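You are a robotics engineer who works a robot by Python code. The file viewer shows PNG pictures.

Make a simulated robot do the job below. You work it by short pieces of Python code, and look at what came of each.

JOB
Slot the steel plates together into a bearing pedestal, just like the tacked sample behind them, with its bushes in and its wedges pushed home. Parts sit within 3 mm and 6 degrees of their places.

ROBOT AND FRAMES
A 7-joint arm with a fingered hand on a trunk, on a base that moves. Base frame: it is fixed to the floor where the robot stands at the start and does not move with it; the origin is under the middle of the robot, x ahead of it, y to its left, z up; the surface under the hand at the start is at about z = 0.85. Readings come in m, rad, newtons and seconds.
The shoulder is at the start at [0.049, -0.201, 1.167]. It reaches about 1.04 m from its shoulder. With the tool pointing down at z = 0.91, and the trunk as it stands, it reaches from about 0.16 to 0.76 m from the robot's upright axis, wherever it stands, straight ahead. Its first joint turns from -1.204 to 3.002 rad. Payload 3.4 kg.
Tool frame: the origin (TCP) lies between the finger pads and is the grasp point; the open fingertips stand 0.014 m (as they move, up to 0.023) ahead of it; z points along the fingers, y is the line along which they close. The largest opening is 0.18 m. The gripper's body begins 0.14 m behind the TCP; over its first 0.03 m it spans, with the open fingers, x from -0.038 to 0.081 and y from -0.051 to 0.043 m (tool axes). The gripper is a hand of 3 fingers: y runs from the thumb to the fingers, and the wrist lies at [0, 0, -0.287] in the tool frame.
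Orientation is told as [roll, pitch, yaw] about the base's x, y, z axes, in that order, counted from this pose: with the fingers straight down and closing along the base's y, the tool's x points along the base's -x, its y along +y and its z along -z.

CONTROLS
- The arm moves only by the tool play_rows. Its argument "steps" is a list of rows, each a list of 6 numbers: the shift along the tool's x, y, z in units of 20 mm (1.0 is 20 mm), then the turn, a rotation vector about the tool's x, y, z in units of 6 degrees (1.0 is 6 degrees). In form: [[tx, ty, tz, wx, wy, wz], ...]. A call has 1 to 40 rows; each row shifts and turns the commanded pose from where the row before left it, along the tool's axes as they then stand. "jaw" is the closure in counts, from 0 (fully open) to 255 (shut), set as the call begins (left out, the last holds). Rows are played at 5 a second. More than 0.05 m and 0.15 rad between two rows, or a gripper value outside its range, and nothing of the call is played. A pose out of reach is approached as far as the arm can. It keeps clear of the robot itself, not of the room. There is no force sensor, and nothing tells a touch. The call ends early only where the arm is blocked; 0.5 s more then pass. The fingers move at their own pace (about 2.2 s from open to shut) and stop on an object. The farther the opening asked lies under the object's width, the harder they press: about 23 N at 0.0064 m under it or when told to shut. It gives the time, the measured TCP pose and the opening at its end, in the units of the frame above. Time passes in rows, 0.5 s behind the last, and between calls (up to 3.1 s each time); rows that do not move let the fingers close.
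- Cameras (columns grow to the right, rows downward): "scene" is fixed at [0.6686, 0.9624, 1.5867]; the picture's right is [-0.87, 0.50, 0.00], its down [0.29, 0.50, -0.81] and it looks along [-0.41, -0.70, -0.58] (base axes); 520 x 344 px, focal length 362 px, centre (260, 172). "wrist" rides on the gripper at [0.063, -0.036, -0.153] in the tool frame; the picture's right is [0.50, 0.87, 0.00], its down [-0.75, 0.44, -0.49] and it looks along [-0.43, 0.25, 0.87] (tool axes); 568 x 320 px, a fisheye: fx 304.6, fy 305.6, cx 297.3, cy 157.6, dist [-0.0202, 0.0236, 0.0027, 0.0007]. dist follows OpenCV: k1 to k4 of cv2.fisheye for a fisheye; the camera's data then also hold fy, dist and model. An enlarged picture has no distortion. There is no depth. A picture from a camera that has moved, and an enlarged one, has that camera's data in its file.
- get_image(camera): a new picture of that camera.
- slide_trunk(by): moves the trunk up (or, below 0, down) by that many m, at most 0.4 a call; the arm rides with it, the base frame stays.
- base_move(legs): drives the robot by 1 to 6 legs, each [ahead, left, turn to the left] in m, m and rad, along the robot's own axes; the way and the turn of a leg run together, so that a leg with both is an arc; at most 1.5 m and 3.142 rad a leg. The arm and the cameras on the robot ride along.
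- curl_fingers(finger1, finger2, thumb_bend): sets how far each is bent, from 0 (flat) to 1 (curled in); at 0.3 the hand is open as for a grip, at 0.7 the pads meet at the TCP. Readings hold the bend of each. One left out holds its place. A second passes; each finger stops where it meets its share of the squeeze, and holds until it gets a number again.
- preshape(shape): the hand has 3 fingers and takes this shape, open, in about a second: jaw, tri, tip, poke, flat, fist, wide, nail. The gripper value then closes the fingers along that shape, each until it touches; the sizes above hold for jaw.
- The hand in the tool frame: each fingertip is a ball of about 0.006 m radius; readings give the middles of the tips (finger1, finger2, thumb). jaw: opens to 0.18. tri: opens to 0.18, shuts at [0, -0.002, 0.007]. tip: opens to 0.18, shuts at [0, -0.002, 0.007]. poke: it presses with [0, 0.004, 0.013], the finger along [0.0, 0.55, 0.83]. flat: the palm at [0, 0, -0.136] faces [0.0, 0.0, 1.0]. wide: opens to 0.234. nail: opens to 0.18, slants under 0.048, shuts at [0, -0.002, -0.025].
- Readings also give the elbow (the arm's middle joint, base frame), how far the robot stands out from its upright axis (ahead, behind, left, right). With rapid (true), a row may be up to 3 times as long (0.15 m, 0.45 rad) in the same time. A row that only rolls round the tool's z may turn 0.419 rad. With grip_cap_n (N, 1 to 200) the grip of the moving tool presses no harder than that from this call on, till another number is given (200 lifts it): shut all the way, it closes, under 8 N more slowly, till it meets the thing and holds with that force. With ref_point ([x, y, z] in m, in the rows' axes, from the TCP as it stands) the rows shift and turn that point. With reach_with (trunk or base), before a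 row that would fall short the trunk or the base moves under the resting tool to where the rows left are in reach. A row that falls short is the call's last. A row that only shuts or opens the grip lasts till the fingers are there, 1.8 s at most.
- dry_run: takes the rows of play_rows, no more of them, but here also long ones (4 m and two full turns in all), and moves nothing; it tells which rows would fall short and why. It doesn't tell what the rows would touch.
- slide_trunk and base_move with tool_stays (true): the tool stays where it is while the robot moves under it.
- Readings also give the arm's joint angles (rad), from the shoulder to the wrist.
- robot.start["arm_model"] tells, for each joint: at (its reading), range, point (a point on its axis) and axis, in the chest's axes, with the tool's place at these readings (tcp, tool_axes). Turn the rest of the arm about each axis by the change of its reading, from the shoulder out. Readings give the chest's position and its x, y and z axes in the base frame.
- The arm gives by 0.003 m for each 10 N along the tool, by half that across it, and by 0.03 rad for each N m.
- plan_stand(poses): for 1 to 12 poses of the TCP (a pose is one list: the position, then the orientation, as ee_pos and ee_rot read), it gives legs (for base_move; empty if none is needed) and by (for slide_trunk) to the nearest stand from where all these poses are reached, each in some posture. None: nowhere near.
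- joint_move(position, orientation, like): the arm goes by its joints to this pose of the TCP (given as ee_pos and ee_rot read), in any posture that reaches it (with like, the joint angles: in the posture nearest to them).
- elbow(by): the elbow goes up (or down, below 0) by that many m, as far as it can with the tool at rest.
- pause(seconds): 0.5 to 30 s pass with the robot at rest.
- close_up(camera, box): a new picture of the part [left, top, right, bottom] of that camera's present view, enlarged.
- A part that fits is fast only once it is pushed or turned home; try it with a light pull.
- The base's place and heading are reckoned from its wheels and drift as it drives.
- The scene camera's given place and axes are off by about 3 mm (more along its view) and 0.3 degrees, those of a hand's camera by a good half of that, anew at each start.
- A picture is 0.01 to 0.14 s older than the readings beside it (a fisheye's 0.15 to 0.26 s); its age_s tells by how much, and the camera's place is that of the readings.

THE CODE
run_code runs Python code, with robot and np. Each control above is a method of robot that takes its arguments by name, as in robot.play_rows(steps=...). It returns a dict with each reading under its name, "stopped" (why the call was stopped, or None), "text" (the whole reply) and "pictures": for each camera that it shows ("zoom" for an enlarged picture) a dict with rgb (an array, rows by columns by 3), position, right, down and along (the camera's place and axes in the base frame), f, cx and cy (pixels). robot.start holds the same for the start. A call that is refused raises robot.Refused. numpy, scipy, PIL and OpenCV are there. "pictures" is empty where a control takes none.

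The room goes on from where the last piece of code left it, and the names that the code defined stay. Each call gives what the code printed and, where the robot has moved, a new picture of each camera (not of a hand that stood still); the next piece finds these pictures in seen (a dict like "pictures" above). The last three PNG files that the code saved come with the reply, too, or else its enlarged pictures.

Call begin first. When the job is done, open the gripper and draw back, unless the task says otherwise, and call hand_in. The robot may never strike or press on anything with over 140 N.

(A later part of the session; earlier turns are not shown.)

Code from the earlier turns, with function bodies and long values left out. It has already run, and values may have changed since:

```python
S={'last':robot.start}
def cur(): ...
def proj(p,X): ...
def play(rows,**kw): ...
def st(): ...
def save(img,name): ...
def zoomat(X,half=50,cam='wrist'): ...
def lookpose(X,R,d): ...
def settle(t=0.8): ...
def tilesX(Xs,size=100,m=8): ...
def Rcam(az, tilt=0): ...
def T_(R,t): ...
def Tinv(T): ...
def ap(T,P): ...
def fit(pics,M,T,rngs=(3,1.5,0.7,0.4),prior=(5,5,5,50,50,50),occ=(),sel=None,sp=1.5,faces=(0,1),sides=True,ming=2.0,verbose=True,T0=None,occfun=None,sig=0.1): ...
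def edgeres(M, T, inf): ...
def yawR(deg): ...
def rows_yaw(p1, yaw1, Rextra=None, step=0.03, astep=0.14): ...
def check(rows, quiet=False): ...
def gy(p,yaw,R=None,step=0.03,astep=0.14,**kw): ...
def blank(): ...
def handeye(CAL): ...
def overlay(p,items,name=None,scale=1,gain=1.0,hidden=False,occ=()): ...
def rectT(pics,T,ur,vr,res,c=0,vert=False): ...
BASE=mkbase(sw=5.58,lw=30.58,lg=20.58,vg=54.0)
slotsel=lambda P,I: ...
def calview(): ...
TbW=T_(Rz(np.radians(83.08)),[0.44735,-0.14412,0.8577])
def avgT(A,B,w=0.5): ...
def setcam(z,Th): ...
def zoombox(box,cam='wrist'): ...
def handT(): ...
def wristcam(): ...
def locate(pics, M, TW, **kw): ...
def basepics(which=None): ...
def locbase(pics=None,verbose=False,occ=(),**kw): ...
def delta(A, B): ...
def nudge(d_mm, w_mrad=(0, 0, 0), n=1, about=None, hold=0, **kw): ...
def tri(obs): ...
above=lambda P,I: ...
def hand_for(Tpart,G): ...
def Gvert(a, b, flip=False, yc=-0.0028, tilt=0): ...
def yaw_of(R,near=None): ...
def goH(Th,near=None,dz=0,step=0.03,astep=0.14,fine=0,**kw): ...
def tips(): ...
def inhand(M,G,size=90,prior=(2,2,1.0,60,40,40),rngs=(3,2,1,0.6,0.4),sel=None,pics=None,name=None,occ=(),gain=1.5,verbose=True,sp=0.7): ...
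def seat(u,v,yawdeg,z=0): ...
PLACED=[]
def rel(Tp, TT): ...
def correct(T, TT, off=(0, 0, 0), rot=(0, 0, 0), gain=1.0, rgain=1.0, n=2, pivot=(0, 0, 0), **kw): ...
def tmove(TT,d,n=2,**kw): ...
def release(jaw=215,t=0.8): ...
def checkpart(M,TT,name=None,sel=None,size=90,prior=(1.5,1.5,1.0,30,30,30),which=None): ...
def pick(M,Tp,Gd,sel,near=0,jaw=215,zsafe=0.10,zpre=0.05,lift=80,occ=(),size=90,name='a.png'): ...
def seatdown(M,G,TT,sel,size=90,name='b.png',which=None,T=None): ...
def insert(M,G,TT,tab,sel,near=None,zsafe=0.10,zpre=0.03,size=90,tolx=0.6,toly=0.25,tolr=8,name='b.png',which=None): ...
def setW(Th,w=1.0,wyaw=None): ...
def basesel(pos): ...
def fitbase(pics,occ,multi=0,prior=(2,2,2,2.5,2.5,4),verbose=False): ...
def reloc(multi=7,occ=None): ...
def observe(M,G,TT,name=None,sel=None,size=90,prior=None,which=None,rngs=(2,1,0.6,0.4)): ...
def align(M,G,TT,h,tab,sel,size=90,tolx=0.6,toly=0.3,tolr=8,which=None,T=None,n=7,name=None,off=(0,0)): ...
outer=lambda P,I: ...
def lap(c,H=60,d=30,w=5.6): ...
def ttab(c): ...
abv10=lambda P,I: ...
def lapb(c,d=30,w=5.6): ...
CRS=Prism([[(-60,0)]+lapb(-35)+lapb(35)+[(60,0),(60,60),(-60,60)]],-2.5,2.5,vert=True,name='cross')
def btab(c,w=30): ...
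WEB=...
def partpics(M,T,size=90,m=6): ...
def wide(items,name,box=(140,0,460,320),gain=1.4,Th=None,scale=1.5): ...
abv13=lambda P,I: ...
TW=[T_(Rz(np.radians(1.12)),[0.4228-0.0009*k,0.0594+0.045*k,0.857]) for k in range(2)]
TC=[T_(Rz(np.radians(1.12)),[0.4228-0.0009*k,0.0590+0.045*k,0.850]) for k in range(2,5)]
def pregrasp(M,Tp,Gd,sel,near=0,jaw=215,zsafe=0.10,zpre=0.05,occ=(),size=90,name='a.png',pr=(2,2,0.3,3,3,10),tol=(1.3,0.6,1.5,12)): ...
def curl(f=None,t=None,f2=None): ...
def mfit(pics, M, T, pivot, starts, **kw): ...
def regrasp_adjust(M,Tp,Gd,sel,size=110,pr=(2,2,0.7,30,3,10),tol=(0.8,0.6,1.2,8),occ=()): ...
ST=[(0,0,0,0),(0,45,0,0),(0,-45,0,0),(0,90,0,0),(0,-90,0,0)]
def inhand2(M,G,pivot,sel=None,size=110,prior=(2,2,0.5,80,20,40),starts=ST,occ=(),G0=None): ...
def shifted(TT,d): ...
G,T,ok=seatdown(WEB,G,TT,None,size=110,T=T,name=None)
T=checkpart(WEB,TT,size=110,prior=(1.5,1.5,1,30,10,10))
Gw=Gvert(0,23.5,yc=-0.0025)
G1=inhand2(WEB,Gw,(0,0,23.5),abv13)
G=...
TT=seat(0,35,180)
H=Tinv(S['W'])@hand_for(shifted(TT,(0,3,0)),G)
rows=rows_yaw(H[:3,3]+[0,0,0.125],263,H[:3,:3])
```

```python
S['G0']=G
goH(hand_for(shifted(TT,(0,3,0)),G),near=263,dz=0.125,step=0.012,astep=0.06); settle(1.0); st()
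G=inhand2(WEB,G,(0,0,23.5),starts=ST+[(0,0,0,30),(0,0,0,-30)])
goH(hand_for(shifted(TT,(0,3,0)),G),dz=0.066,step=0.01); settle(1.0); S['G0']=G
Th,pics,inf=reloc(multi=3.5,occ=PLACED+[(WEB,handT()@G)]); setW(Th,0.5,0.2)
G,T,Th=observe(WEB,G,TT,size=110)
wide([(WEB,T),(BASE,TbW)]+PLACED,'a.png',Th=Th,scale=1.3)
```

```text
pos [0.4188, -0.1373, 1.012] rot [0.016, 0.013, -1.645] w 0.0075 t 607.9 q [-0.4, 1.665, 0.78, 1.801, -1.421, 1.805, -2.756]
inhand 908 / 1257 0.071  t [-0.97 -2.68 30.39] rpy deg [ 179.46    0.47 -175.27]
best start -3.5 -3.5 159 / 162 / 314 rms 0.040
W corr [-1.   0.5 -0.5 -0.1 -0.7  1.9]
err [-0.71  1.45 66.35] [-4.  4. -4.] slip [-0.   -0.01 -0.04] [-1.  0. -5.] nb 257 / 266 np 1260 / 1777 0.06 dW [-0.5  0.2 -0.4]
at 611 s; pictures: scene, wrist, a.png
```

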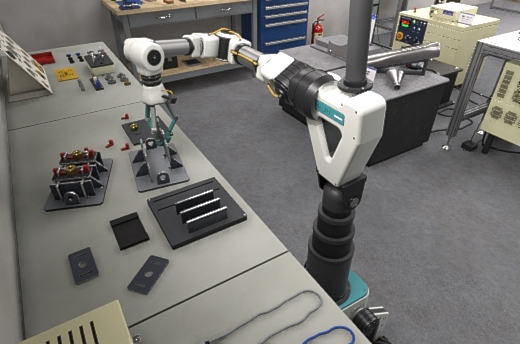

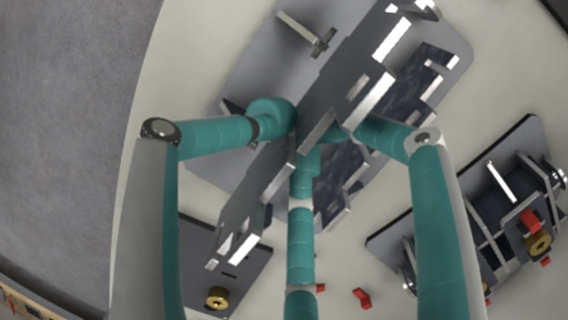

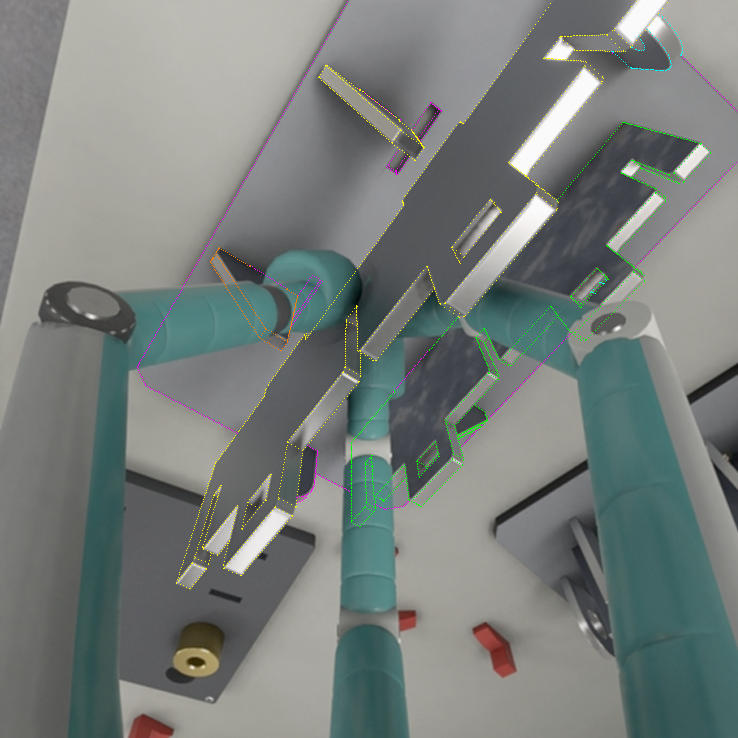

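```python
correct(T,TT,(0,3,58),rgain=0.7); G,T,Th=observe(WEB,G,TT,size=110)
correct(T,TT,(0,3,35),rgain=0); G,T,Th=observe(WEB,G,TT,size=110)
correct(T,TT,(0,2,12),rgain=0.7); G,T,Th=observe(WEB,G,TT,size=110)
G,T=align(WEB,G,TT,9.0,7,None,size=110,T=T,tolr=4,n=5,off=(0,0.1),toly=0.4)
wide([(WEB,T),(BASE,TbW)]+PLACED,'a.png',Th=S['obs'][0],scale=1.3)
```

```text
err [ 0.38  3.38 57.36] [3. 1. 5.] slip [ 0.02  0.   -0.01] [ 0. -1. -1.] nb 254 / 262 np 1250 / 1776 0.06 dW [-0.9 -0.5  0.4]
err [-0.27  3.71 34.29] [2. 1. 1.] slip [-0.01  0.01 -0.01] [ 0.  1. -2.] nb 244 / 253 np 1255 / 1776 0.07 dW [-1.2  0.2  0.2]
err [-0.4   1.53 12.29] [3. 2. 1.] slip [-0.   -0.02 -0.01] [-0.  0. -1.] nb 203 / 217 np 1189 / 1726 0.07 dW [-0.4 -1.3  0.7]
err [1.11 0.07 9.62] [3. 3. 0.] slip [-0.01 -0.01 -0.01] [-0.  1. -0.] nb 132 / 138 np 1103 / 1716 0.07 dW [-0.7 -1.  -0.2]
err [-0.19 -0.99  9.35] [1. 2. 0.] slip [ 0.02 -0.02 -0.01] [-2. -1.  0.] nb 203 / 231 np 1137 / 1711 0.07 dW [-0.3 -0.3 -0.1]
err [-0.42  0.28  9.09] [ 3.  2. -1.] slip [0.   0.03 0.  ] [ 2.  0. -2.] nb 210 / 222 np 1141 / 1715 0.07 dW [ 0.  -0.1  1.4]
at 619 s; pictures: scene, wrist, a.png
```

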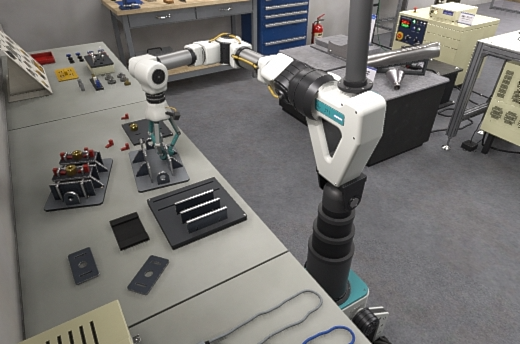

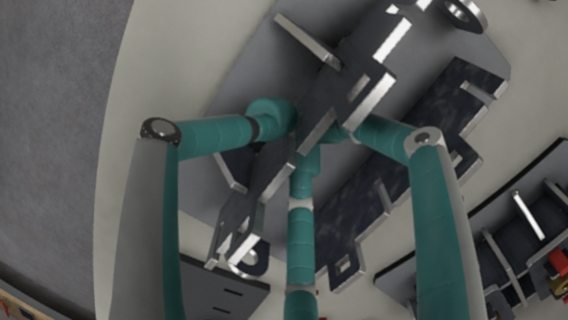

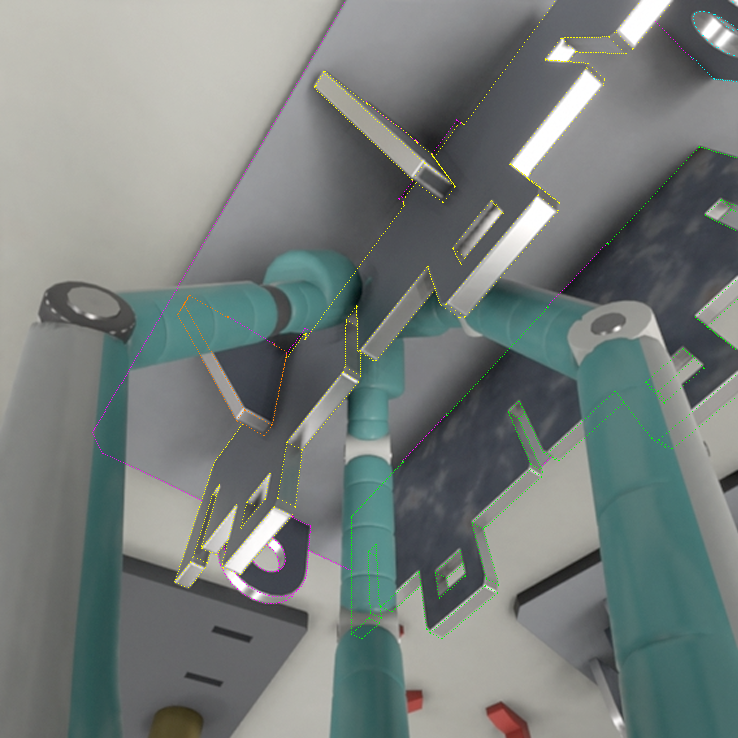

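```python
G,T,ok=seatdown(WEB,G,TT,None,size=110,T=T,name=None); print(ok); st()
wide([(WEB,T),(BASE,TbW)]+PLACED,'a.png',Th=S['obs'][0],scale=1.3)
```

```text
err [ 0.35 -0.03  5.66] [ 2.  3. -2.] slip [-0.03  0.    0.01] [-0.  1. -1.] nb 211 / 226 np 1143 / 1710 0.07 dW [-0.2 -0.1 -0. ]
err [-0.13  0.03  3.12] [ 2.  2. -5.] slip [ 0.03  0.   -0.01] [ 1. -0. -2.] nb 140 / 153 np 1112 / 1682 0.06 dW [-0.6 -0.8 -0.6]
err [ 0.05 -0.07  1.4 ] [ 3.  3. -3.] slip [ 0.    0.01 -0.01] [ 0. -0.  2.] nb 137 / 158 np 1110 / 1650 0.06 dW [-0.6  0.2 -0.7]
err [-0.36  0.22 -0.26] [ 6.  1. -1.] slip [0.09 0.12 0.04] [ 2. -1.  2.] nb 140 / 149 np 1017 / 1639 0.06 dW [-0.5 -0.2 -0.2]
True
pos [0.4178, -0.1371, 0.888] rot [0.014, 0.009, -1.595] w 0.0074 t 625.0 q [-0.501, 1.585, 0.618, 1.868, -1.557, 1.571, -2.805]
at 625 s; pictures: scene, wrist, a.png
```

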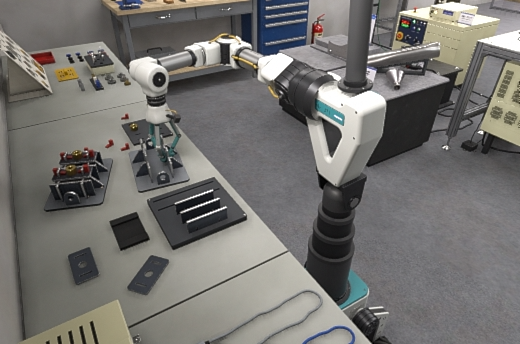

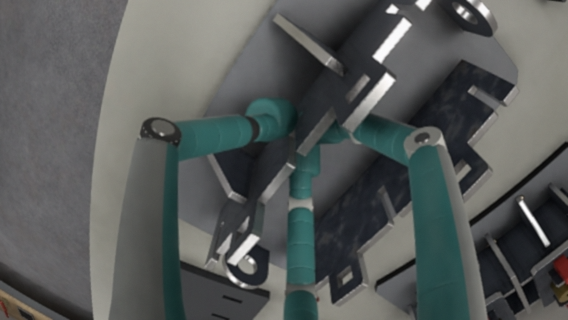

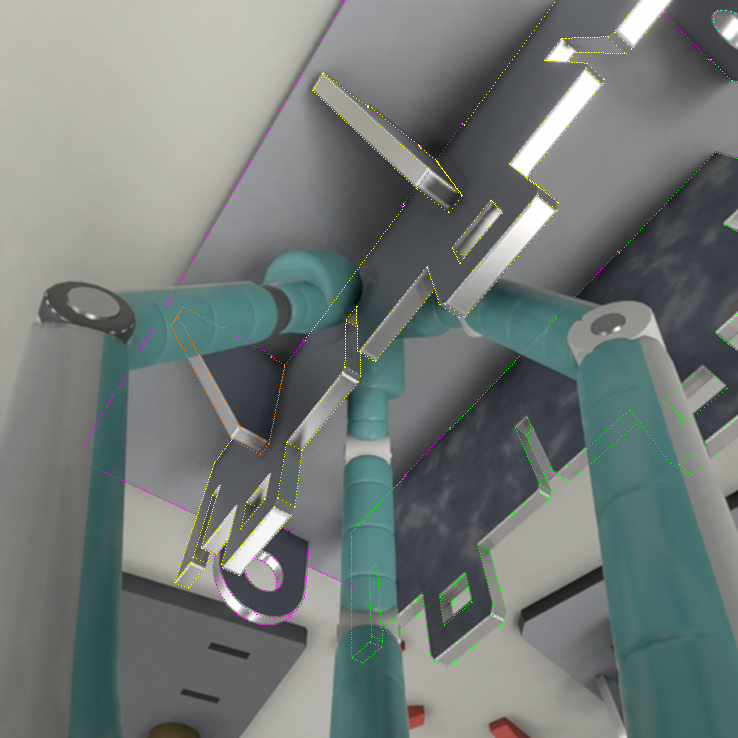

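```python
release(210); nudge([0,0,75],n=8); nudge([0,0,50],n=3)
PLACED.append((WEB,TT))
class Comp:
    def __init__(s,items,name='comp'):
        # items: (M, T world, sel or None); the composite's frame is the world
        s.items=items; s.name=name; s._c={}
    def abc(s,x): return np.asarray(x)*1000
    def samples(s,sp=1.5,faces=(0,1),sides=True,end=0.6):
        if sp in s._c: return s._c[sp]
        Ps,Ds,Is=[],[],[]
        for k,(M,T,sel) in enumerate(s.items):
            P,D,I=M.samples(sp)
            if sel is not None: m=sel(M.abc(P),I); P,D,I=P[m],D[m],I[m]
            Ps.append(ap(T,P));Ds.append(D@T[:3,:3].T);Is.append(np.c_[np.full(len(P),k),I[:,1:]])
        s._c[sp]=tuple(map(np.concatenate,(Ps,Ds,Is))); return s._c[sp]
    def blocks(s,T,X,O):
        out=np.zeros(len(X),bool)
        for M,Tm,_ in s.items: out|=M.blocks(T@Tm,X,O)
        return out
def assembly(pos):
    bs=basesel(pos)
    return Comp([(BASE,TbW,lambda P,I:(I[:,2]==1)&bs(P,I))]+[(M,T,(lambda P,I:P[:,1]>1) if M.vert else None) for M,T in PLACED])
def fitasm(pics,occ=(),multi=0,prior=(2,2,1.5,2.5,2.5,4),verbose=False,C=None):
    if C is None: C=assembly(pics[0]['position'])
    best=None
    starts=[(0,0)] if not multi else [(a,b) for a in np.arange(-multi,multi+.1,3.5) for b in np.arange(-multi,multi+.1,3.5)]
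    for a,b in starts:
        T,inf=fit(pics,C,T_(np.eye(3),[a/1000,b/1000,0]),rngs=(2.2,1.2,0.8) ,sp=1.5 if not multi else 3,verbose=False,occ=occ,prior=prior,sig=0.2)
        inf['n']=int((np.abs(inf['res'])<0.4).sum())
        if best is None or inf['n']>best[1]['n']: best=(T,inf,a,b)
    T,inf,a,b=best
    if verbose: print('best start',a,b,inf['n'],'/',len(inf['res']),'/',inf['nv'])
    Th=Tinv(T)@pics[0]['Th']
    for z in pics: setcam(z,Th)
    return Th,inf
def survey(size=120):
    pics=tilesX(ap(TbW,[[a*0.125,b*0.08,c] for a in(-1,1) for b in(-1,1) for c in (0,0.05)]),size,m=0)
    Hr=pics[0]['Th'].copy(); Th,inf=fitasm(pics,verbose=True); print('dW',np.round(delta(Hr,Th),1))
    return Th,pics
def report(pics,idx=None,prior=(1.5,1.5,1.5,30,30,30)):
    out=[]
    for k,(M,Tk) in enumerate(PLACED):
        if idx is not None and k not in idx: continue
        T,inf=fit(pics,M,Tk,sel=(lambda P,I:P[:,1]>1) if M.vert else None,prior=prior,rngs=(1.5,0.8,0.5),sp=1.0,occ=[p for j,p in enumerate(PLACED) if j!=k]+[(BASE,TbW)],verbose=False)
        e=rel(T,Tk); print(k,M.name,np.round(e[:3],2),np.round(e[3:],0),inf['n'],'/',inf['nv']); out.append(T)
    return out
R=Rcam(173,-5); gy(lookpose(ap(TbW,[0,0,0.03]),R,0.31),143,R,jaw=0); settle(); st()
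Th,pics=survey(); _=report(pics)
wide([(BASE,TbW)]+PLACED,'a.png',Th=Th,scale=1.3)
```

```text
pos [0.5166, -0.1531, 1.0126] rot [-0.04, 0.073, 2.486] w 0.1798 t 635.5 q [-0.489, 1.911, 0.66, 1.552, -1.321, 1.545, -0.724]
best start 0 0 1989 / 2314 / 2461
dW [ 0.4 -0.8  0.3  2.2  1.4  1.6]
0 gusset [ 0.25 -0.36  0.29] [1. 2. 1.] 146 / 194
1 gusset [-0.16 -0.06 -0.04] [-1.  9.  0.] 179 / 194
2 gusset [0.05 0.06 0.1 ] [-2.  3. -1.] 19 / 25
3 gusset [-0.14  0.09 -0.08] [1. 1. 1.] 14 / 24
4 lug [ 0.07 -0.4  -0.04] [3. 1. 2.] 156 / 187
5 lug [-0.36  0.15 -0.31] [ 1.  2. -3.] 147 / 184
6 web [0.18 0.07 0.31] [ 1. -3. -0.] 963 / 1146
7 web [-0.24  0.42  0.48] [-2.  2. -1.] 1045 / 1180
at 635 s; pictures: scene, wrist, a.png
```

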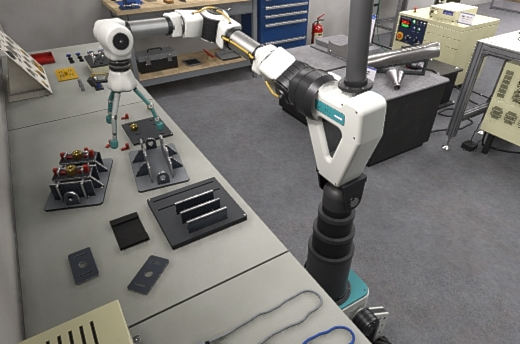

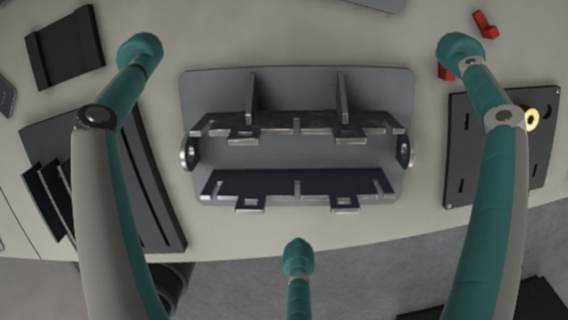

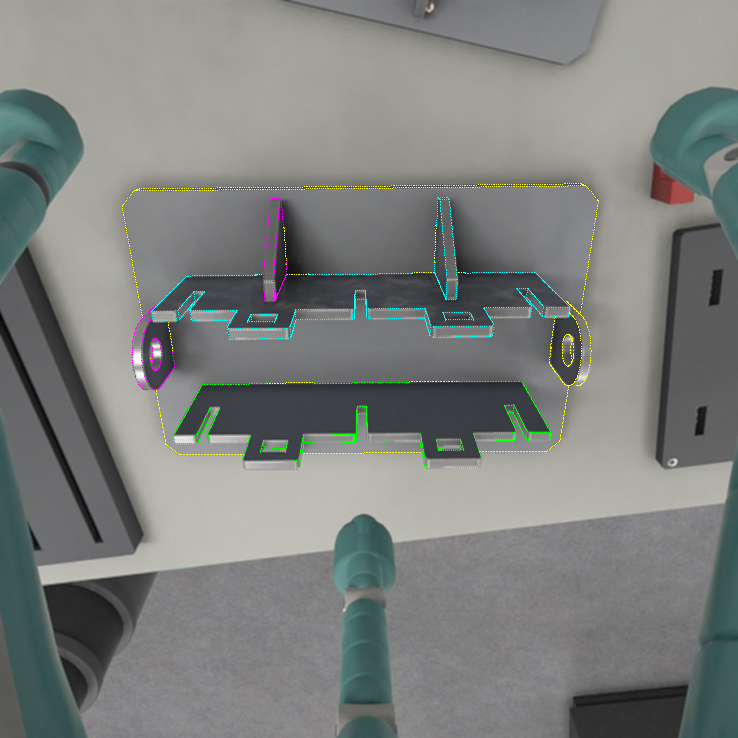

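```python
def asmpics(n=3,size=110,avoid=()):
    C=assembly(wristcam()['position']); P,D,I=C.samples(3.0); cam=wristcam()
    q=proj(cam,P); ok=(q[:,0]>165)&(q[:,0]<425)&(q[:,1]>3)&(q[:,1]<317)|((q[:,1]<105)&(q[:,0]>3)&(q[:,0]<565)&(q[:,1]>3))
    P,q=P[ok],q[ok]; v=~C.blocks(np.eye(4),P,cam['position']); q=q[v]; left=np.ones(len(q),bool); P=P[v]
    for z in avoid:
        qq=proj(z,P); left&=~((qq>10)&(qq<558)).all(1)
    xs,ys=np.meshgrid(np.arange(size/2,568-size/2+1,8),np.arange(size/2,320-size/2+1,8)); Cc=np.c_[xs.ravel(),ys.ravel()]
    cov=(np.abs(q[None]-Cc[:,None])<size/2-4).all(2); out=[]
    while len(out)<n:
        m=(cov&left).sum(1); k=m.argmax()
        if m[k]<15: break
        left&=~cov[k]; l,t=round(Cc[k,0]-size/2),round(Cc[k,1]-size/2); out.append(zoombox([l,t,l+size,t+size]))
    return out
def observe(M,G,TT,name=None,sel=None,size=90,prior=None,which=None,rngs=(2,1,0.6,0.4)):
    pp=partpics(M,S['W']@T_(cur()[1],cur()[0])@G,size); pics=pp+asmpics(3,110,pp)
    Hr=pics[0]['Th'].copy()
    Th,inf=fitasm(pics,[(M,Hr@G)])
    occ=PLACED+[(BASE,TbW)]
    if prior is None: T,i2=fit(pp,M,Th@G,T0=Th@S['G0'],sel=sel,prior=S.get('pprior',(2,2,0.1,60,40,60)),rngs=rngs,sp=0.7,occ=occ,verbose=False)
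    else: T,i2=fit(pp,M,Th@G,sel=sel,prior=prior,rngs=rngs,sp=0.7,occ=occ,verbose=False)
    G1=Tinv(Th)@T; e=rel(T,TT)
    print('err',np.round(e[:3],2),np.round(e[3:],0),'slip',np.round(rel(G1,G)[:3],2),np.round(rel(G1,G)[3:],0),'nb',inf['n'],'/',len(inf['res']),'np',i2['n'],'/',i2['nv'],'%.2f'%i2['rms'],'dW',np.round(delta(Hr,Th)[:3],1))
    if name:
        z=min(pp,key=lambda p:np.abs(proj(p,T[:3,3])-284).max()); overlay(z,[(M,T),(BASE,TbW)]+PLACED,name,scale=1.2,gain=1.3)
    S['obs']=(Th,T,pics)
    if inf['n']<0.6*len(inf['res']): raise RuntimeError('assembly fit poor')
    return G1,T,Th
abv20=lambda P,I:P[:,1]>21
Gc=Gvert(0,52,yc=-0.002)
def getcross(k):
    G=pregrasp(CRS,TC[k],Gc,abv20,jaw=215,zsafe=0.11,zpre=0.03,size=100,pr=(2,2,0.3,10,3,5),tol=(1.0,0.6,1.2,10))
    play([[0.]*6],jaw=255,grip_cap_n=6); settle(0.5); play([[0.]*6],jaw=255,grip_cap_n=200); settle(0.8); tips()
    nudge([0,0,25],n=9); nudge([0,0,90],n=8); settle(0.8)
    G=inhand2(CRS,G,(0,0,52),None,size=100,prior=(2,2,0.2,80,20,60),starts=[(0,0,0,0),(0,40,0,0),(0,-40,0,0),(0,0,0,40),(0,0,0,-40),(-2,0,0,0)])
    S['G0']=G; return G
G=getcross(0)
wide([(CRS,handT()@G)],'a.png',box=(190,20,410,240),scale=1.3)
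z=zoomat(ap(handT()@G,[0,0,0.03]),32,'scene'); save(z['rgb'],'c.png')
```

```text
cross inl 298 / 347 / 409 rms 0.094 dx [-1.07  0.4  -0.02  2.04  0.27  3.69] sd [0.05 0.05 0.28 2.68 2.4  0.83]
pregrasp [ 0.5  0.9 -0.4 -3.6  0.8  0.3] 258 / 409
pregrasp [-0.1  0.3 -0.7  0.4  1.5 -1.2] 316 / 409
w 0.0063 tips [[4.0, 2.8, 6.5], [-3.7, 3.4, 6.1], [-0.3, -7.7, 6.0]]
inhand 414 / 671 0.073  t [ 0.08 -3.92 59.66] rpy deg [ 178.77   -0.16 -179.41]
at 655 s; pictures: scene, wrist, a.png, c.png
```

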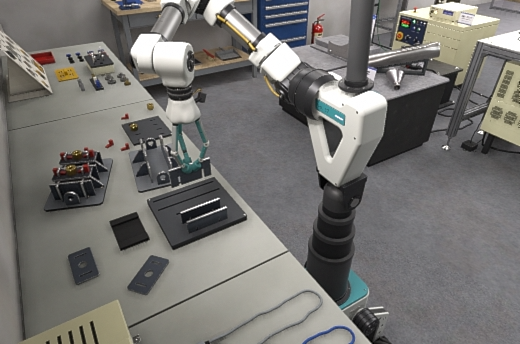

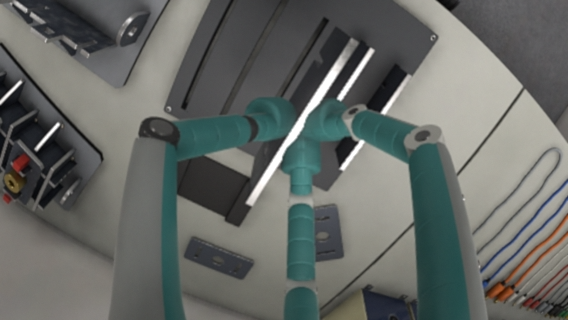

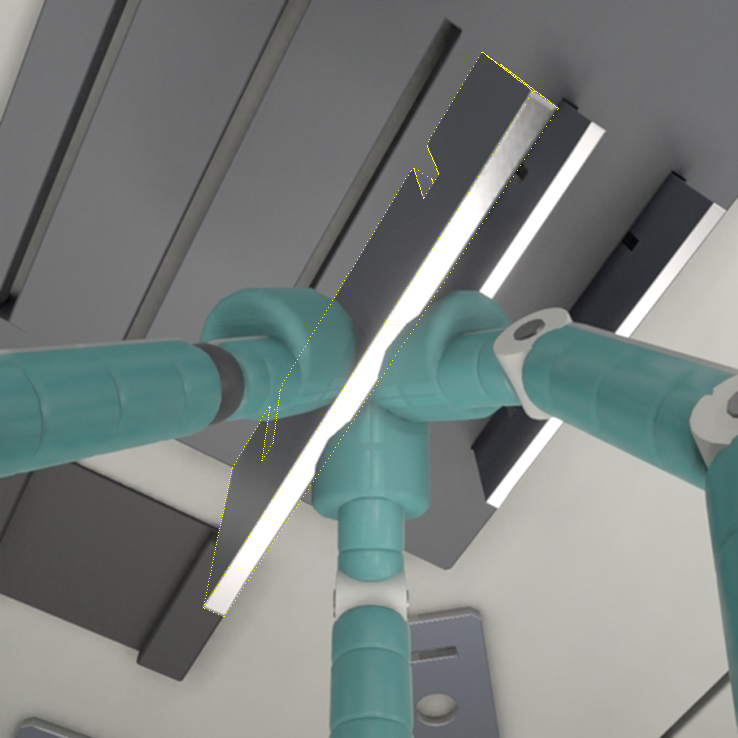

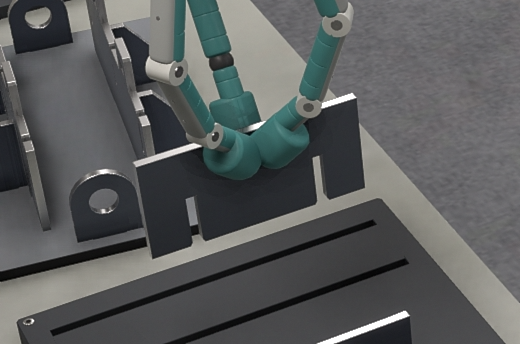

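```python
TT=seat(0,0,-90)
def crosshover(G,TT,near):
    goH(hand_for(TT,G),near=near,dz=0.105,step=0.018,astep=0.09); settle(0.6)
    G=inhand2(CRS,G,(0,0,52),None,size=100,prior=(2,2,0.2,80,20,60),starts=[(0,0,0,0),(0,40,0,0),(0,-40,0,0),(0,0,0,40),(0,0,0,-40)],occ=PLACED); S['G0']=G
    G,T,Th=observe(CRS,G,TT,size=100)
    correct(T,TT,(0,0,70)); G,T,Th=observe(CRS,G,TT,size=100)
    G,T=align(CRS,G,TT,62.5,0,None,size=100,T=T,tolx=0.3,toly=0.5,tolr=6,n=6)
    return G,T
G,T=crosshover(G,TT,0)
wide([(CRS,T),(BASE,TbW)]+PLACED,'a.png',Th=S['obs'][0],scale=1.3)
```

```text
inhand 471 / 672 0.055  t [ 0.13 -4.68 59.57] rpy deg [ 178.14   -0.23 -179.12]
err [ -1.72  -2.67 105.77] [-15.   5.  -5.] slip [-0.   -0.    0.02] [0. 0. 0.] nb 1422 / 1642 np 674 / 957 0.06 dW [-0.7 -0.1  0.3]
err [ 1.96  0.2  70.35] [ 7. -5.  3.] slip [-0.06 -0.08  0.01] [-1.  1. -0.] nb 1259 / 1493 np 685 / 958 0.05 dW [-1.2 -0.4  0.7]
err [-1.21  0.36 62.22] [ 1. -1. -5.] slip [ 0.05  0.02 -0.01] [ 0. -1. -0.] nb 1265 / 1473 np 651 / 958 0.05 dW [-0.1 -0.4  0.9]
err [ 0.5   0.11 62.93] [ 0. -0. -5.] slip [-0.01 -0.    0.  ] [-0.  0. -0.] nb 1243 / 1438 np 669 / 958 0.05 dW [ 0.2 -0.7  1.4]
err [ 0.5   0.13 62.91] [ 0. -0. -5.] slip [-0.  0. -0.] [ 0. -0. -0.] nb 1242 / 1439 np 668 / 958 0.05 dW [ 0.2 -0.7  1.4]
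err [ 0.15 -0.15 61.16] [-0. -1. -5.] slip [ 0.03 -0.01 -0.  ] [-0. -1. -0.] nb 1283 / 1450 np 663 / 958 0.05 dW [-0.8 -0.1  1.3]
at 667 s; pictures: scene, wrist, a.png
```

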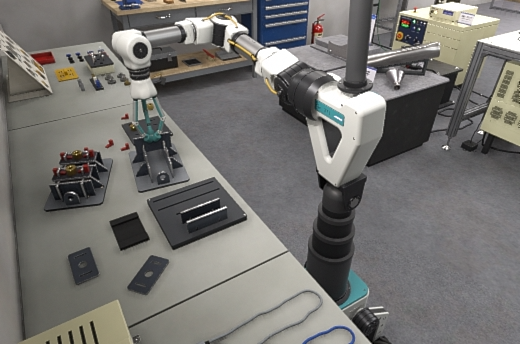

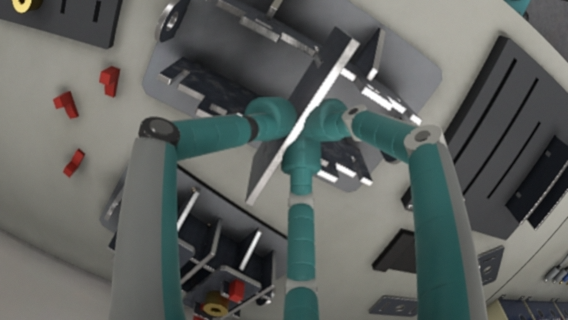

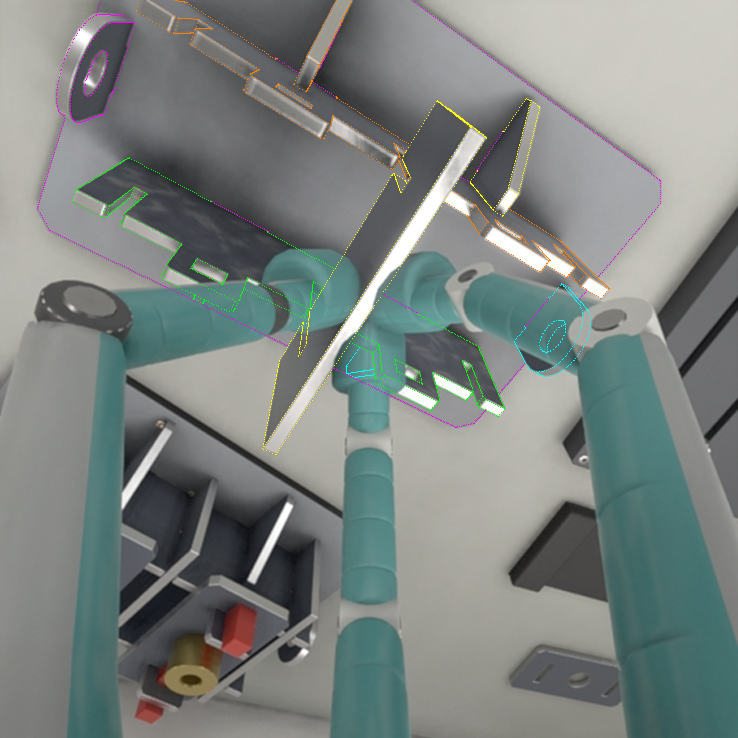

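```python
def descend(M,G,TT,T,levels,sel=None,size=100,lagmax=2.2,b0=0,lat=0.5,name=None):
    lag=0
    for h in levels:
        e=rel(T,TT); z0=e[2]; dz=z0-h
        if dz<0.3: continue
        ex=e[0]+e[4]*b0/1000; ey=e[1]-e[3]*b0/1000
        tmove(TT,[np.clip(-lat*ex,-0.5,0.5),np.clip(-lat*ey,-0.5,0.5),-dz],n=max(2,int(dz/2))); G,T,Th=observe(M,G,TT,name,sel,size); S['G']=G
        lag=max(0,lag*0.7+dz-(z0-rel(T,TT)[2]))
        if lag>lagmax and rel(T,TT)[2]>0.7: print('STUCK lag',lag); return G,T,False
        if np.abs(rel(T,TT)[3:]).max()>40: print('TILTED'); return G,T,False
    return G,T,True
G,T,ok=descend(CRS,G,TT,T,[58.5,56,51,44,37,32,29.5,27],b0=30)
wide([(CRS,T),(BASE,TbW)]+PLACED,'a.png',Th=S['obs'][0],scale=1.3)
```

```text
err [-0.02  0.54 58.76] [ 0. -1. -6.] slip [-0.02 -0.   -0.  ] [-0.  0. -0.] nb 1272 / 1432 np 667 / 958 0.05 dW [-0.7 -0.1  0.9]
err [-0.63  0.23 56.42] [ 0. -1. -5.] slip [-0.01 -0.   -0.  ] [-0.  0.  0.] nb 1224 / 1449 np 669 / 958 0.05 dW [-0.8 -0.6  0.7]
err [ 0.47  0.07 50.48] [ 1. -1. -5.] slip [-0.02  0.04 -0.01] [1. 0. 0.] nb 1288 / 1493 np 659 / 947 0.05 dW [-0.4 -0.2  0.1]
err [ 0.51 -0.08 44.68] [ 7. -6.  2.] slip [ 0.3   0.32 -0.01] [ 5. -5.  7.] nb 1211 / 1470 np 644 / 917 0.06 dW [-0.4 -1.1  1.4]
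err [ 0.15 -0.34 36.89] [ -1. -10.  -5.] slip [ 0.24 -0.38 -0.02] [-7. -4. -6.] nb 1196 / 1447 np 598 / 879 0.05 dW [-0.9  0.   0.6]
err [-0.04 -0.18 32.05] [ 1. -1. -7.] slip [-0.53  0.07  0.03] [ 2.  9. -2.] nb 1180 / 1431 np 548 / 857 0.05 dW [-1.2 -0.2  0.8]
err [-0.46 -0.17 29.2 ] [-1. -1. -6.] slip [ 0.   -0.09 -0.  ] [-2.  0.  1.] nb 1210 / 1420 np 525 / 845 0.04 dW [-0.8 -0.6  0.4]
err [ 0.1   0.14 26.39] [-1.  5. -5.] slip [-0.28 -0.04  0.  ] [-1.  5.  1.] nb 1179 / 1398 np 520 / 833 0.05 dW [-0.8 -0.6  0.3]
at 678 s; pictures: scene, wrist, a.png
```

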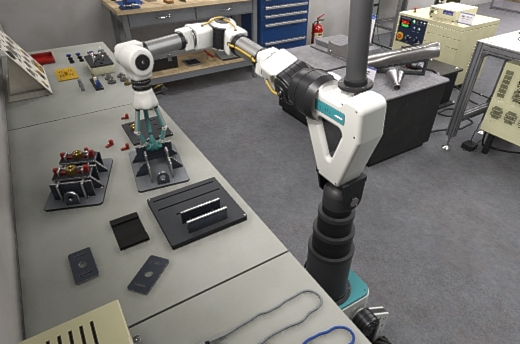

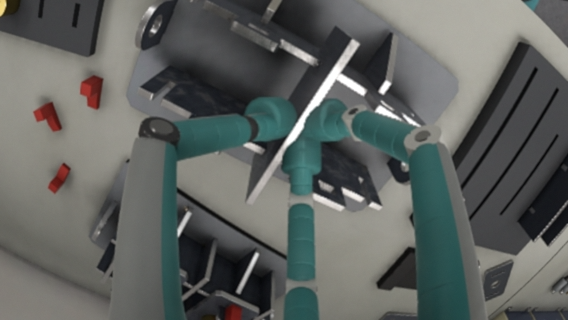

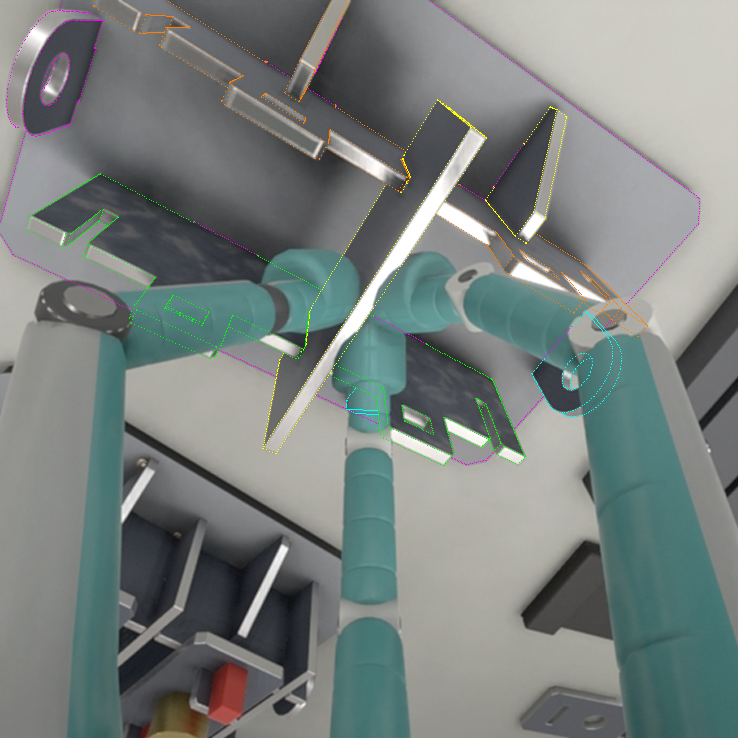

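```python
G,T,ok=descend(CRS,G,TT,T,[22,17,12,7,3,0.5,-0.8],b0=45); print(ok); st()
wide([(CRS,T),(BASE,TbW)]+PLACED,'a.png',Th=S['obs'][0],scale=1.3)
```

```text
err [ 0.07  0.2  21.07] [-3. -6. -4.] slip [ 0.66 -0.07 -0.01] [ -1. -12.   0.] nb 1084 / 1375 np 556 / 812 0.06 dW [ 0.  -0.4  0.2]
err [ 0.07  0.14 19.13] [ -4. -16.  -4.] slip [ 0.5  -0.12  0.03] [-2. -9.  2.] nb 1104 / 1380 np 550 / 811 0.04 dW [ 0.5 -0.5  1.1]
err [ 0.06 -0.2  10.43] [-1.  2. -2.] slip [-0.9   0.23 -0.03] [ 4. 17.  1.] nb 1097 / 1352 np 445 / 789 0.05 dW [ 0.5 -0.1  0.3]
err [-0.04 -0.15  7.58] [-3.  7. -2.] slip [-0.33 -0.11  0.01] [-3.  5.  0.] nb 1069 / 1331 np 463 / 782 0.04 dW [-0.5 -0.4  0.9]
err [ 0.13 -0.13  2.89] [ 2.  5. -0.] slip [0.14 0.48 0.01] [ 6. -3.  1.] nb 1126 / 1311 np 441 / 773 0.04 dW [-0.6 -0.5  0.6]
err [ 0.35 -0.03  0.02] [  4. -11.  -1.] slip [ 0.95  0.04 -0.02] [  0. -16.  -0.] nb 1106 / 1293 np 445 / 735 0.04 dW [ 0.2 -0.3  0.5]
err [ 0.35 -0.46 -0.19] [-11. -12.  -1.] slip [ 0.03 -0.86  0.  ] [-13.  -1.  -1.] nb 1207 / 1295 np 463 / 731 0.05 dW [0.2 0.3 0.5]
True
pos [0.4491, -0.1413, 0.9176] rot [0.033, -0.002, -0.109] w 0.0066 t 687.8 q [-0.351, 1.758, 0.396, 1.751, -1.391, 1.47, 1.932]
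at 688 s; pictures: scene, wrist, a.png
```

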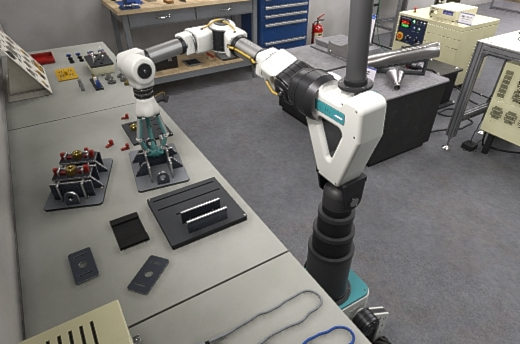

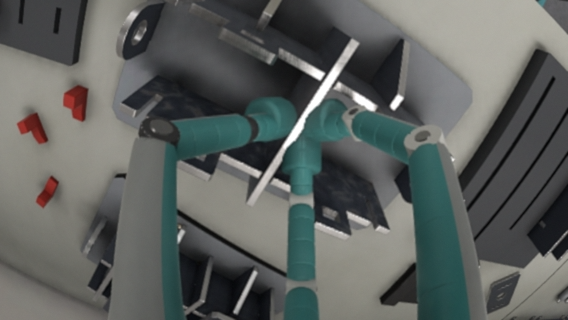

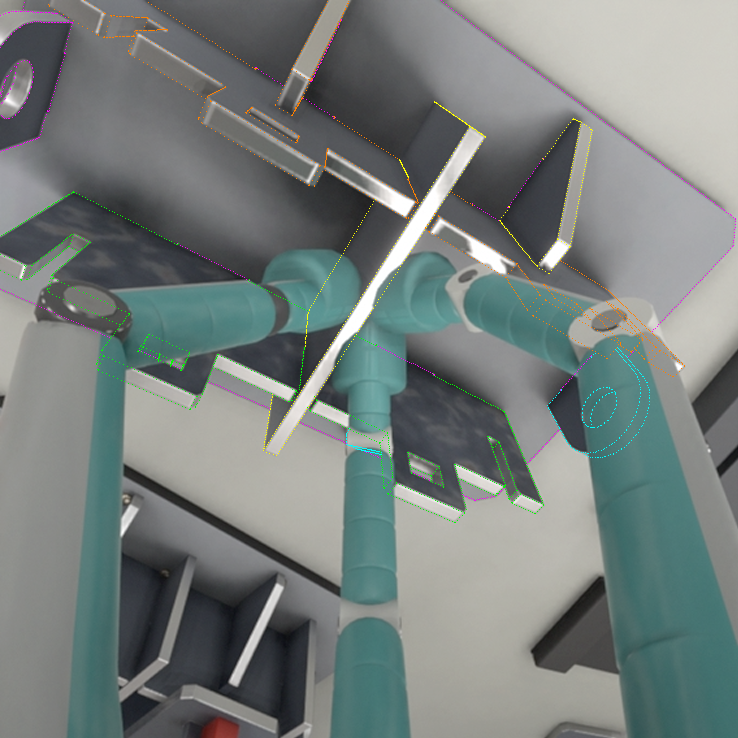

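```python
release(230); nudge([0,0,45],n=6); nudge([0,0,55],n=3)
PLACED.append((CRS,TT))
G=getcross(1)
TT=seat(-85,0,90)
G,T=crosshover(G,TT,180)
wide([(CRS,T),(BASE,TbW)]+PLACED,'a.png',Th=S['obs'][0],scale=1.3)
```

```text
cross inl 304 / 351 / 409 rms 0.089 dx [ 0.17 -0.18 -0.01  1.57  0.46  1.58] sd [0.05 0.05 0.27 2.64 2.34 0.81]
pregrasp [-1.6  2.2 -0.9  5.8  6.  -2.2] 350 / 409
pregrasp [-0.4 -0.4 -0.2  4.  -2.3 -3.1] 360 / 409
w 0.0042 tips [[3.3, 3.9, 6.0], [-4.4, 4.0, 5.7], [0.3, -7.1, 5.7]]
inhand 463 / 671 0.050  t [ 0.09 -2.43 59.04] rpy deg [ 179.48    0.48 -179.47]
inhand 462 / 671 0.075  t [-0.04 -2.64 59.02] rpy deg [ 179.53    0.64 -179.17]
err [  0.49   0.89 103.09] [ 1. -0. -1.] slip [ 0.   -0.    0.01] [ 0. -0. -0.] nb 1354 / 1487 np 665 / 955 0.08 dW [-0.3 -0.1  1.3]
err [ 0.61 -0.59 70.28] [ 0. -1. -4.] slip [-0.01 -0.   -0.01] [-0.  0.  0.] nb 1303 / 1523 np 692 / 955 0.06 dW [-0.4  0.1  1.6]
err [-0.48  0.07 62.28] [ 1. -1. -4.] slip [ 0.01 -0.   -0.  ] [-0. -0.  0.] nb 1293 / 1490 np 706 / 955 0.07 dW [-0.6  0.4  1.7]
err [-0.52  0.05 62.44] [ 1. -1. -4.] slip [ 0. -0. -0.] [-0. -0. -0.] nb 1289 / 1491 np 710 / 955 0.07 dW [-0.6  0.4  1.8]
err [-0.52  0.04 62.45] [ 1. -0. -4.] slip [-0.  0.  0.] [0. 0. 0.] nb 1287 / 1486 np 707 / 955 0.07 dW [-0.6  0.4  1.8]
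err [-0.1   0.47 62.84] [-0. -2. -4.] slip [ 0.  0. -0.] [ 0. -0. -0.] nb 1329 / 1570 np 702 / 955 0.07 dW [ 0.3 -0.2  1.5]
at 726 s; pictures: scene, wrist, a.png
```

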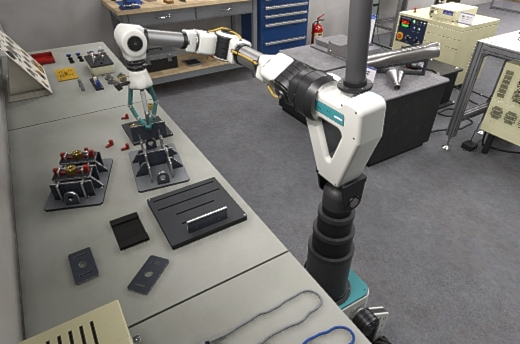

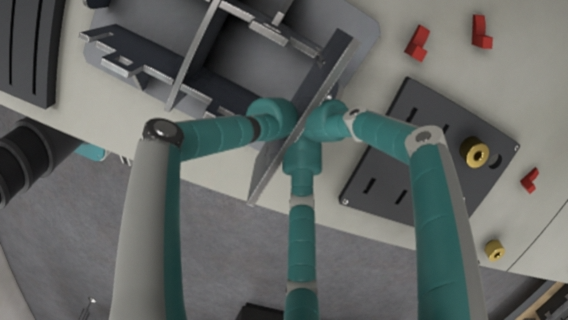

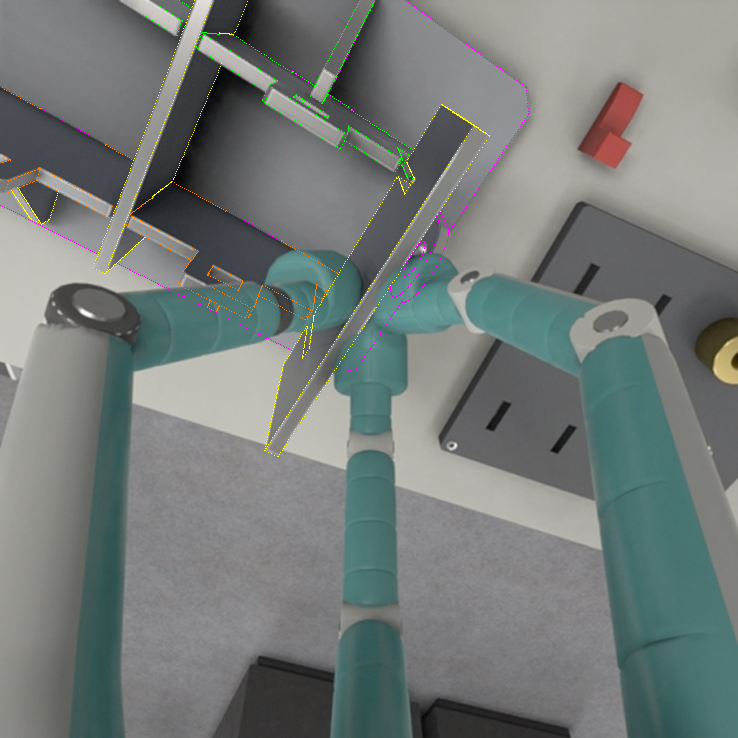

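```python
def crossdown(G,TT,T):
    G,T,ok=descend(CRS,G,TT,T,[59.5,57,51,44,37,32,29.5,27],b0=30)
    if ok: G,T,ok=descend(CRS,G,TT,T,[22,17,12,7,3,0.5,-0.8],b0=45)
    print(ok); return G,T,ok
G,T,ok=crossdown(G,TT,T)
wide([(CRS,T),(BASE,TbW)]+PLACED,'a.png',Th=S['obs'][0],scale=1.3)
```

```text
err [ 0.43 -0.25 59.35] [-0. -2. -4.] slip [-0.  0. -0.] [-0.  0. -0.] nb 1250 / 1477 np 705 / 955 0.07 dW [-0.3  0.1  0.9]
err [ 0.87  0.13 57.83] [ 0. -1. -4.] slip [-0.01 -0.    0.  ] [-0.  0. -0.] nb 1260 / 1481 np 702 / 955 0.07 dW [ 0.  -0.7  1.2]
err [ 0.23  0.49 50.44] [ 1. -0. -2.] slip [ 0.   -0.02 -0.  ] [-0. -0. -0.] nb 1012 / 1209 np 701 / 950 0.07 dW [ 0.5 -0.   0.5]
err [-0.37  0.34 44.13] [ 0. -1. -1.] slip [-0.01  0.03 -0.  ] [0. 0. 1.] nb 931 / 1183 np 685 / 918 0.07 dW [-0.5 -0.8  0.7]
err [ 0.28  0.   36.11] [ 0. -1. -1.] slip [0. 0. 0.] [ 0. -0. -0.] nb 1085 / 1311 np 636 / 881 0.08 dW [-0.5 -0.7  1. ]
err [ 0.05 -0.36 32.36] [ 7.  1. 12.] slip [-0.15  0.35 -0.  ] [ 6.  2. 13.] nb 1029 / 1276 np 576 / 858 0.06 dW [-0.1 -0.5  0.9]
err [ 0.34  0.21 29.59] [ 2. -0. -0.] slip [ 0.14 -0.32  0.01] [ -6.  -2. -12.] nb 1070 / 1315 np 600 / 857 0.07 dW [-0.3  0.1  0.8]
err [-0.47  0.01 27.29] [ 8. -1.  1.] slip [ 0.    0.37 -0.01] [ 6. -0.  1.] nb 1044 / 1310 np 568 / 829 0.07 dW [ 0.1 -1.   2.1]
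err [-0.31  0.   22.33] [6. 7. 1.] slip [-0.43 -0.1  -0.01] [-2.  8. -0.] nb 1118 / 1399 np 534 / 814 0.05 dW [ 0.1 -0.3  1. ]
err [-0.37 -0.05 16.43] [5. 3. 2.] slip [ 0.23 -0.    0.01] [-1. -5.  1.] nb 1119 / 1379 np 551 / 805 0.06 dW [-1.  0.  1.]
err [-0.32  0.18 12.5 ] [-1.  7. -2.] slip [-0.3  -0.32 -0.02] [-5.  6. -4.] nb 1127 / 1412 np 515 / 797 0.05 dW [ 0.3 -1.   1.1]
err [-0.31  0.33  7.29] [1. 4. 2.] slip [ 0.18 -0.02  0.01] [ 2. -3.  4.] nb 1161 / 1415 np 540 / 789 0.07 dW [ 0.6 -0.4  0.8]
err [-0.31 -0.2   2.38] [1. 2. 2.] slip [0.05 0.05 0.  ] [-1. -1.  0.] nb 1159 / 1415 np 549 / 777 0.07 dW [ 0.1 -0.2  0.6]
err [-0.25 -0.2   0.72] [3. 3. 2.] slip [0.02 0.29 0.  ] [ 2. -1.  0.] nb 1054 / 1261 np 552 / 772 0.07 dW [ 0.3 -1.4  1.3]
err [-0.32 -0.2   0.27] [2. 3. 1.] slip [-0.1  -0.18 -0.  ] [-1.  0. -0.] nb 1220 / 1459 np 559 / 771 0.07 dW [-0.3  0.1  0.2]
True
at 747 s; pictures: scene, wrist, a.png
```

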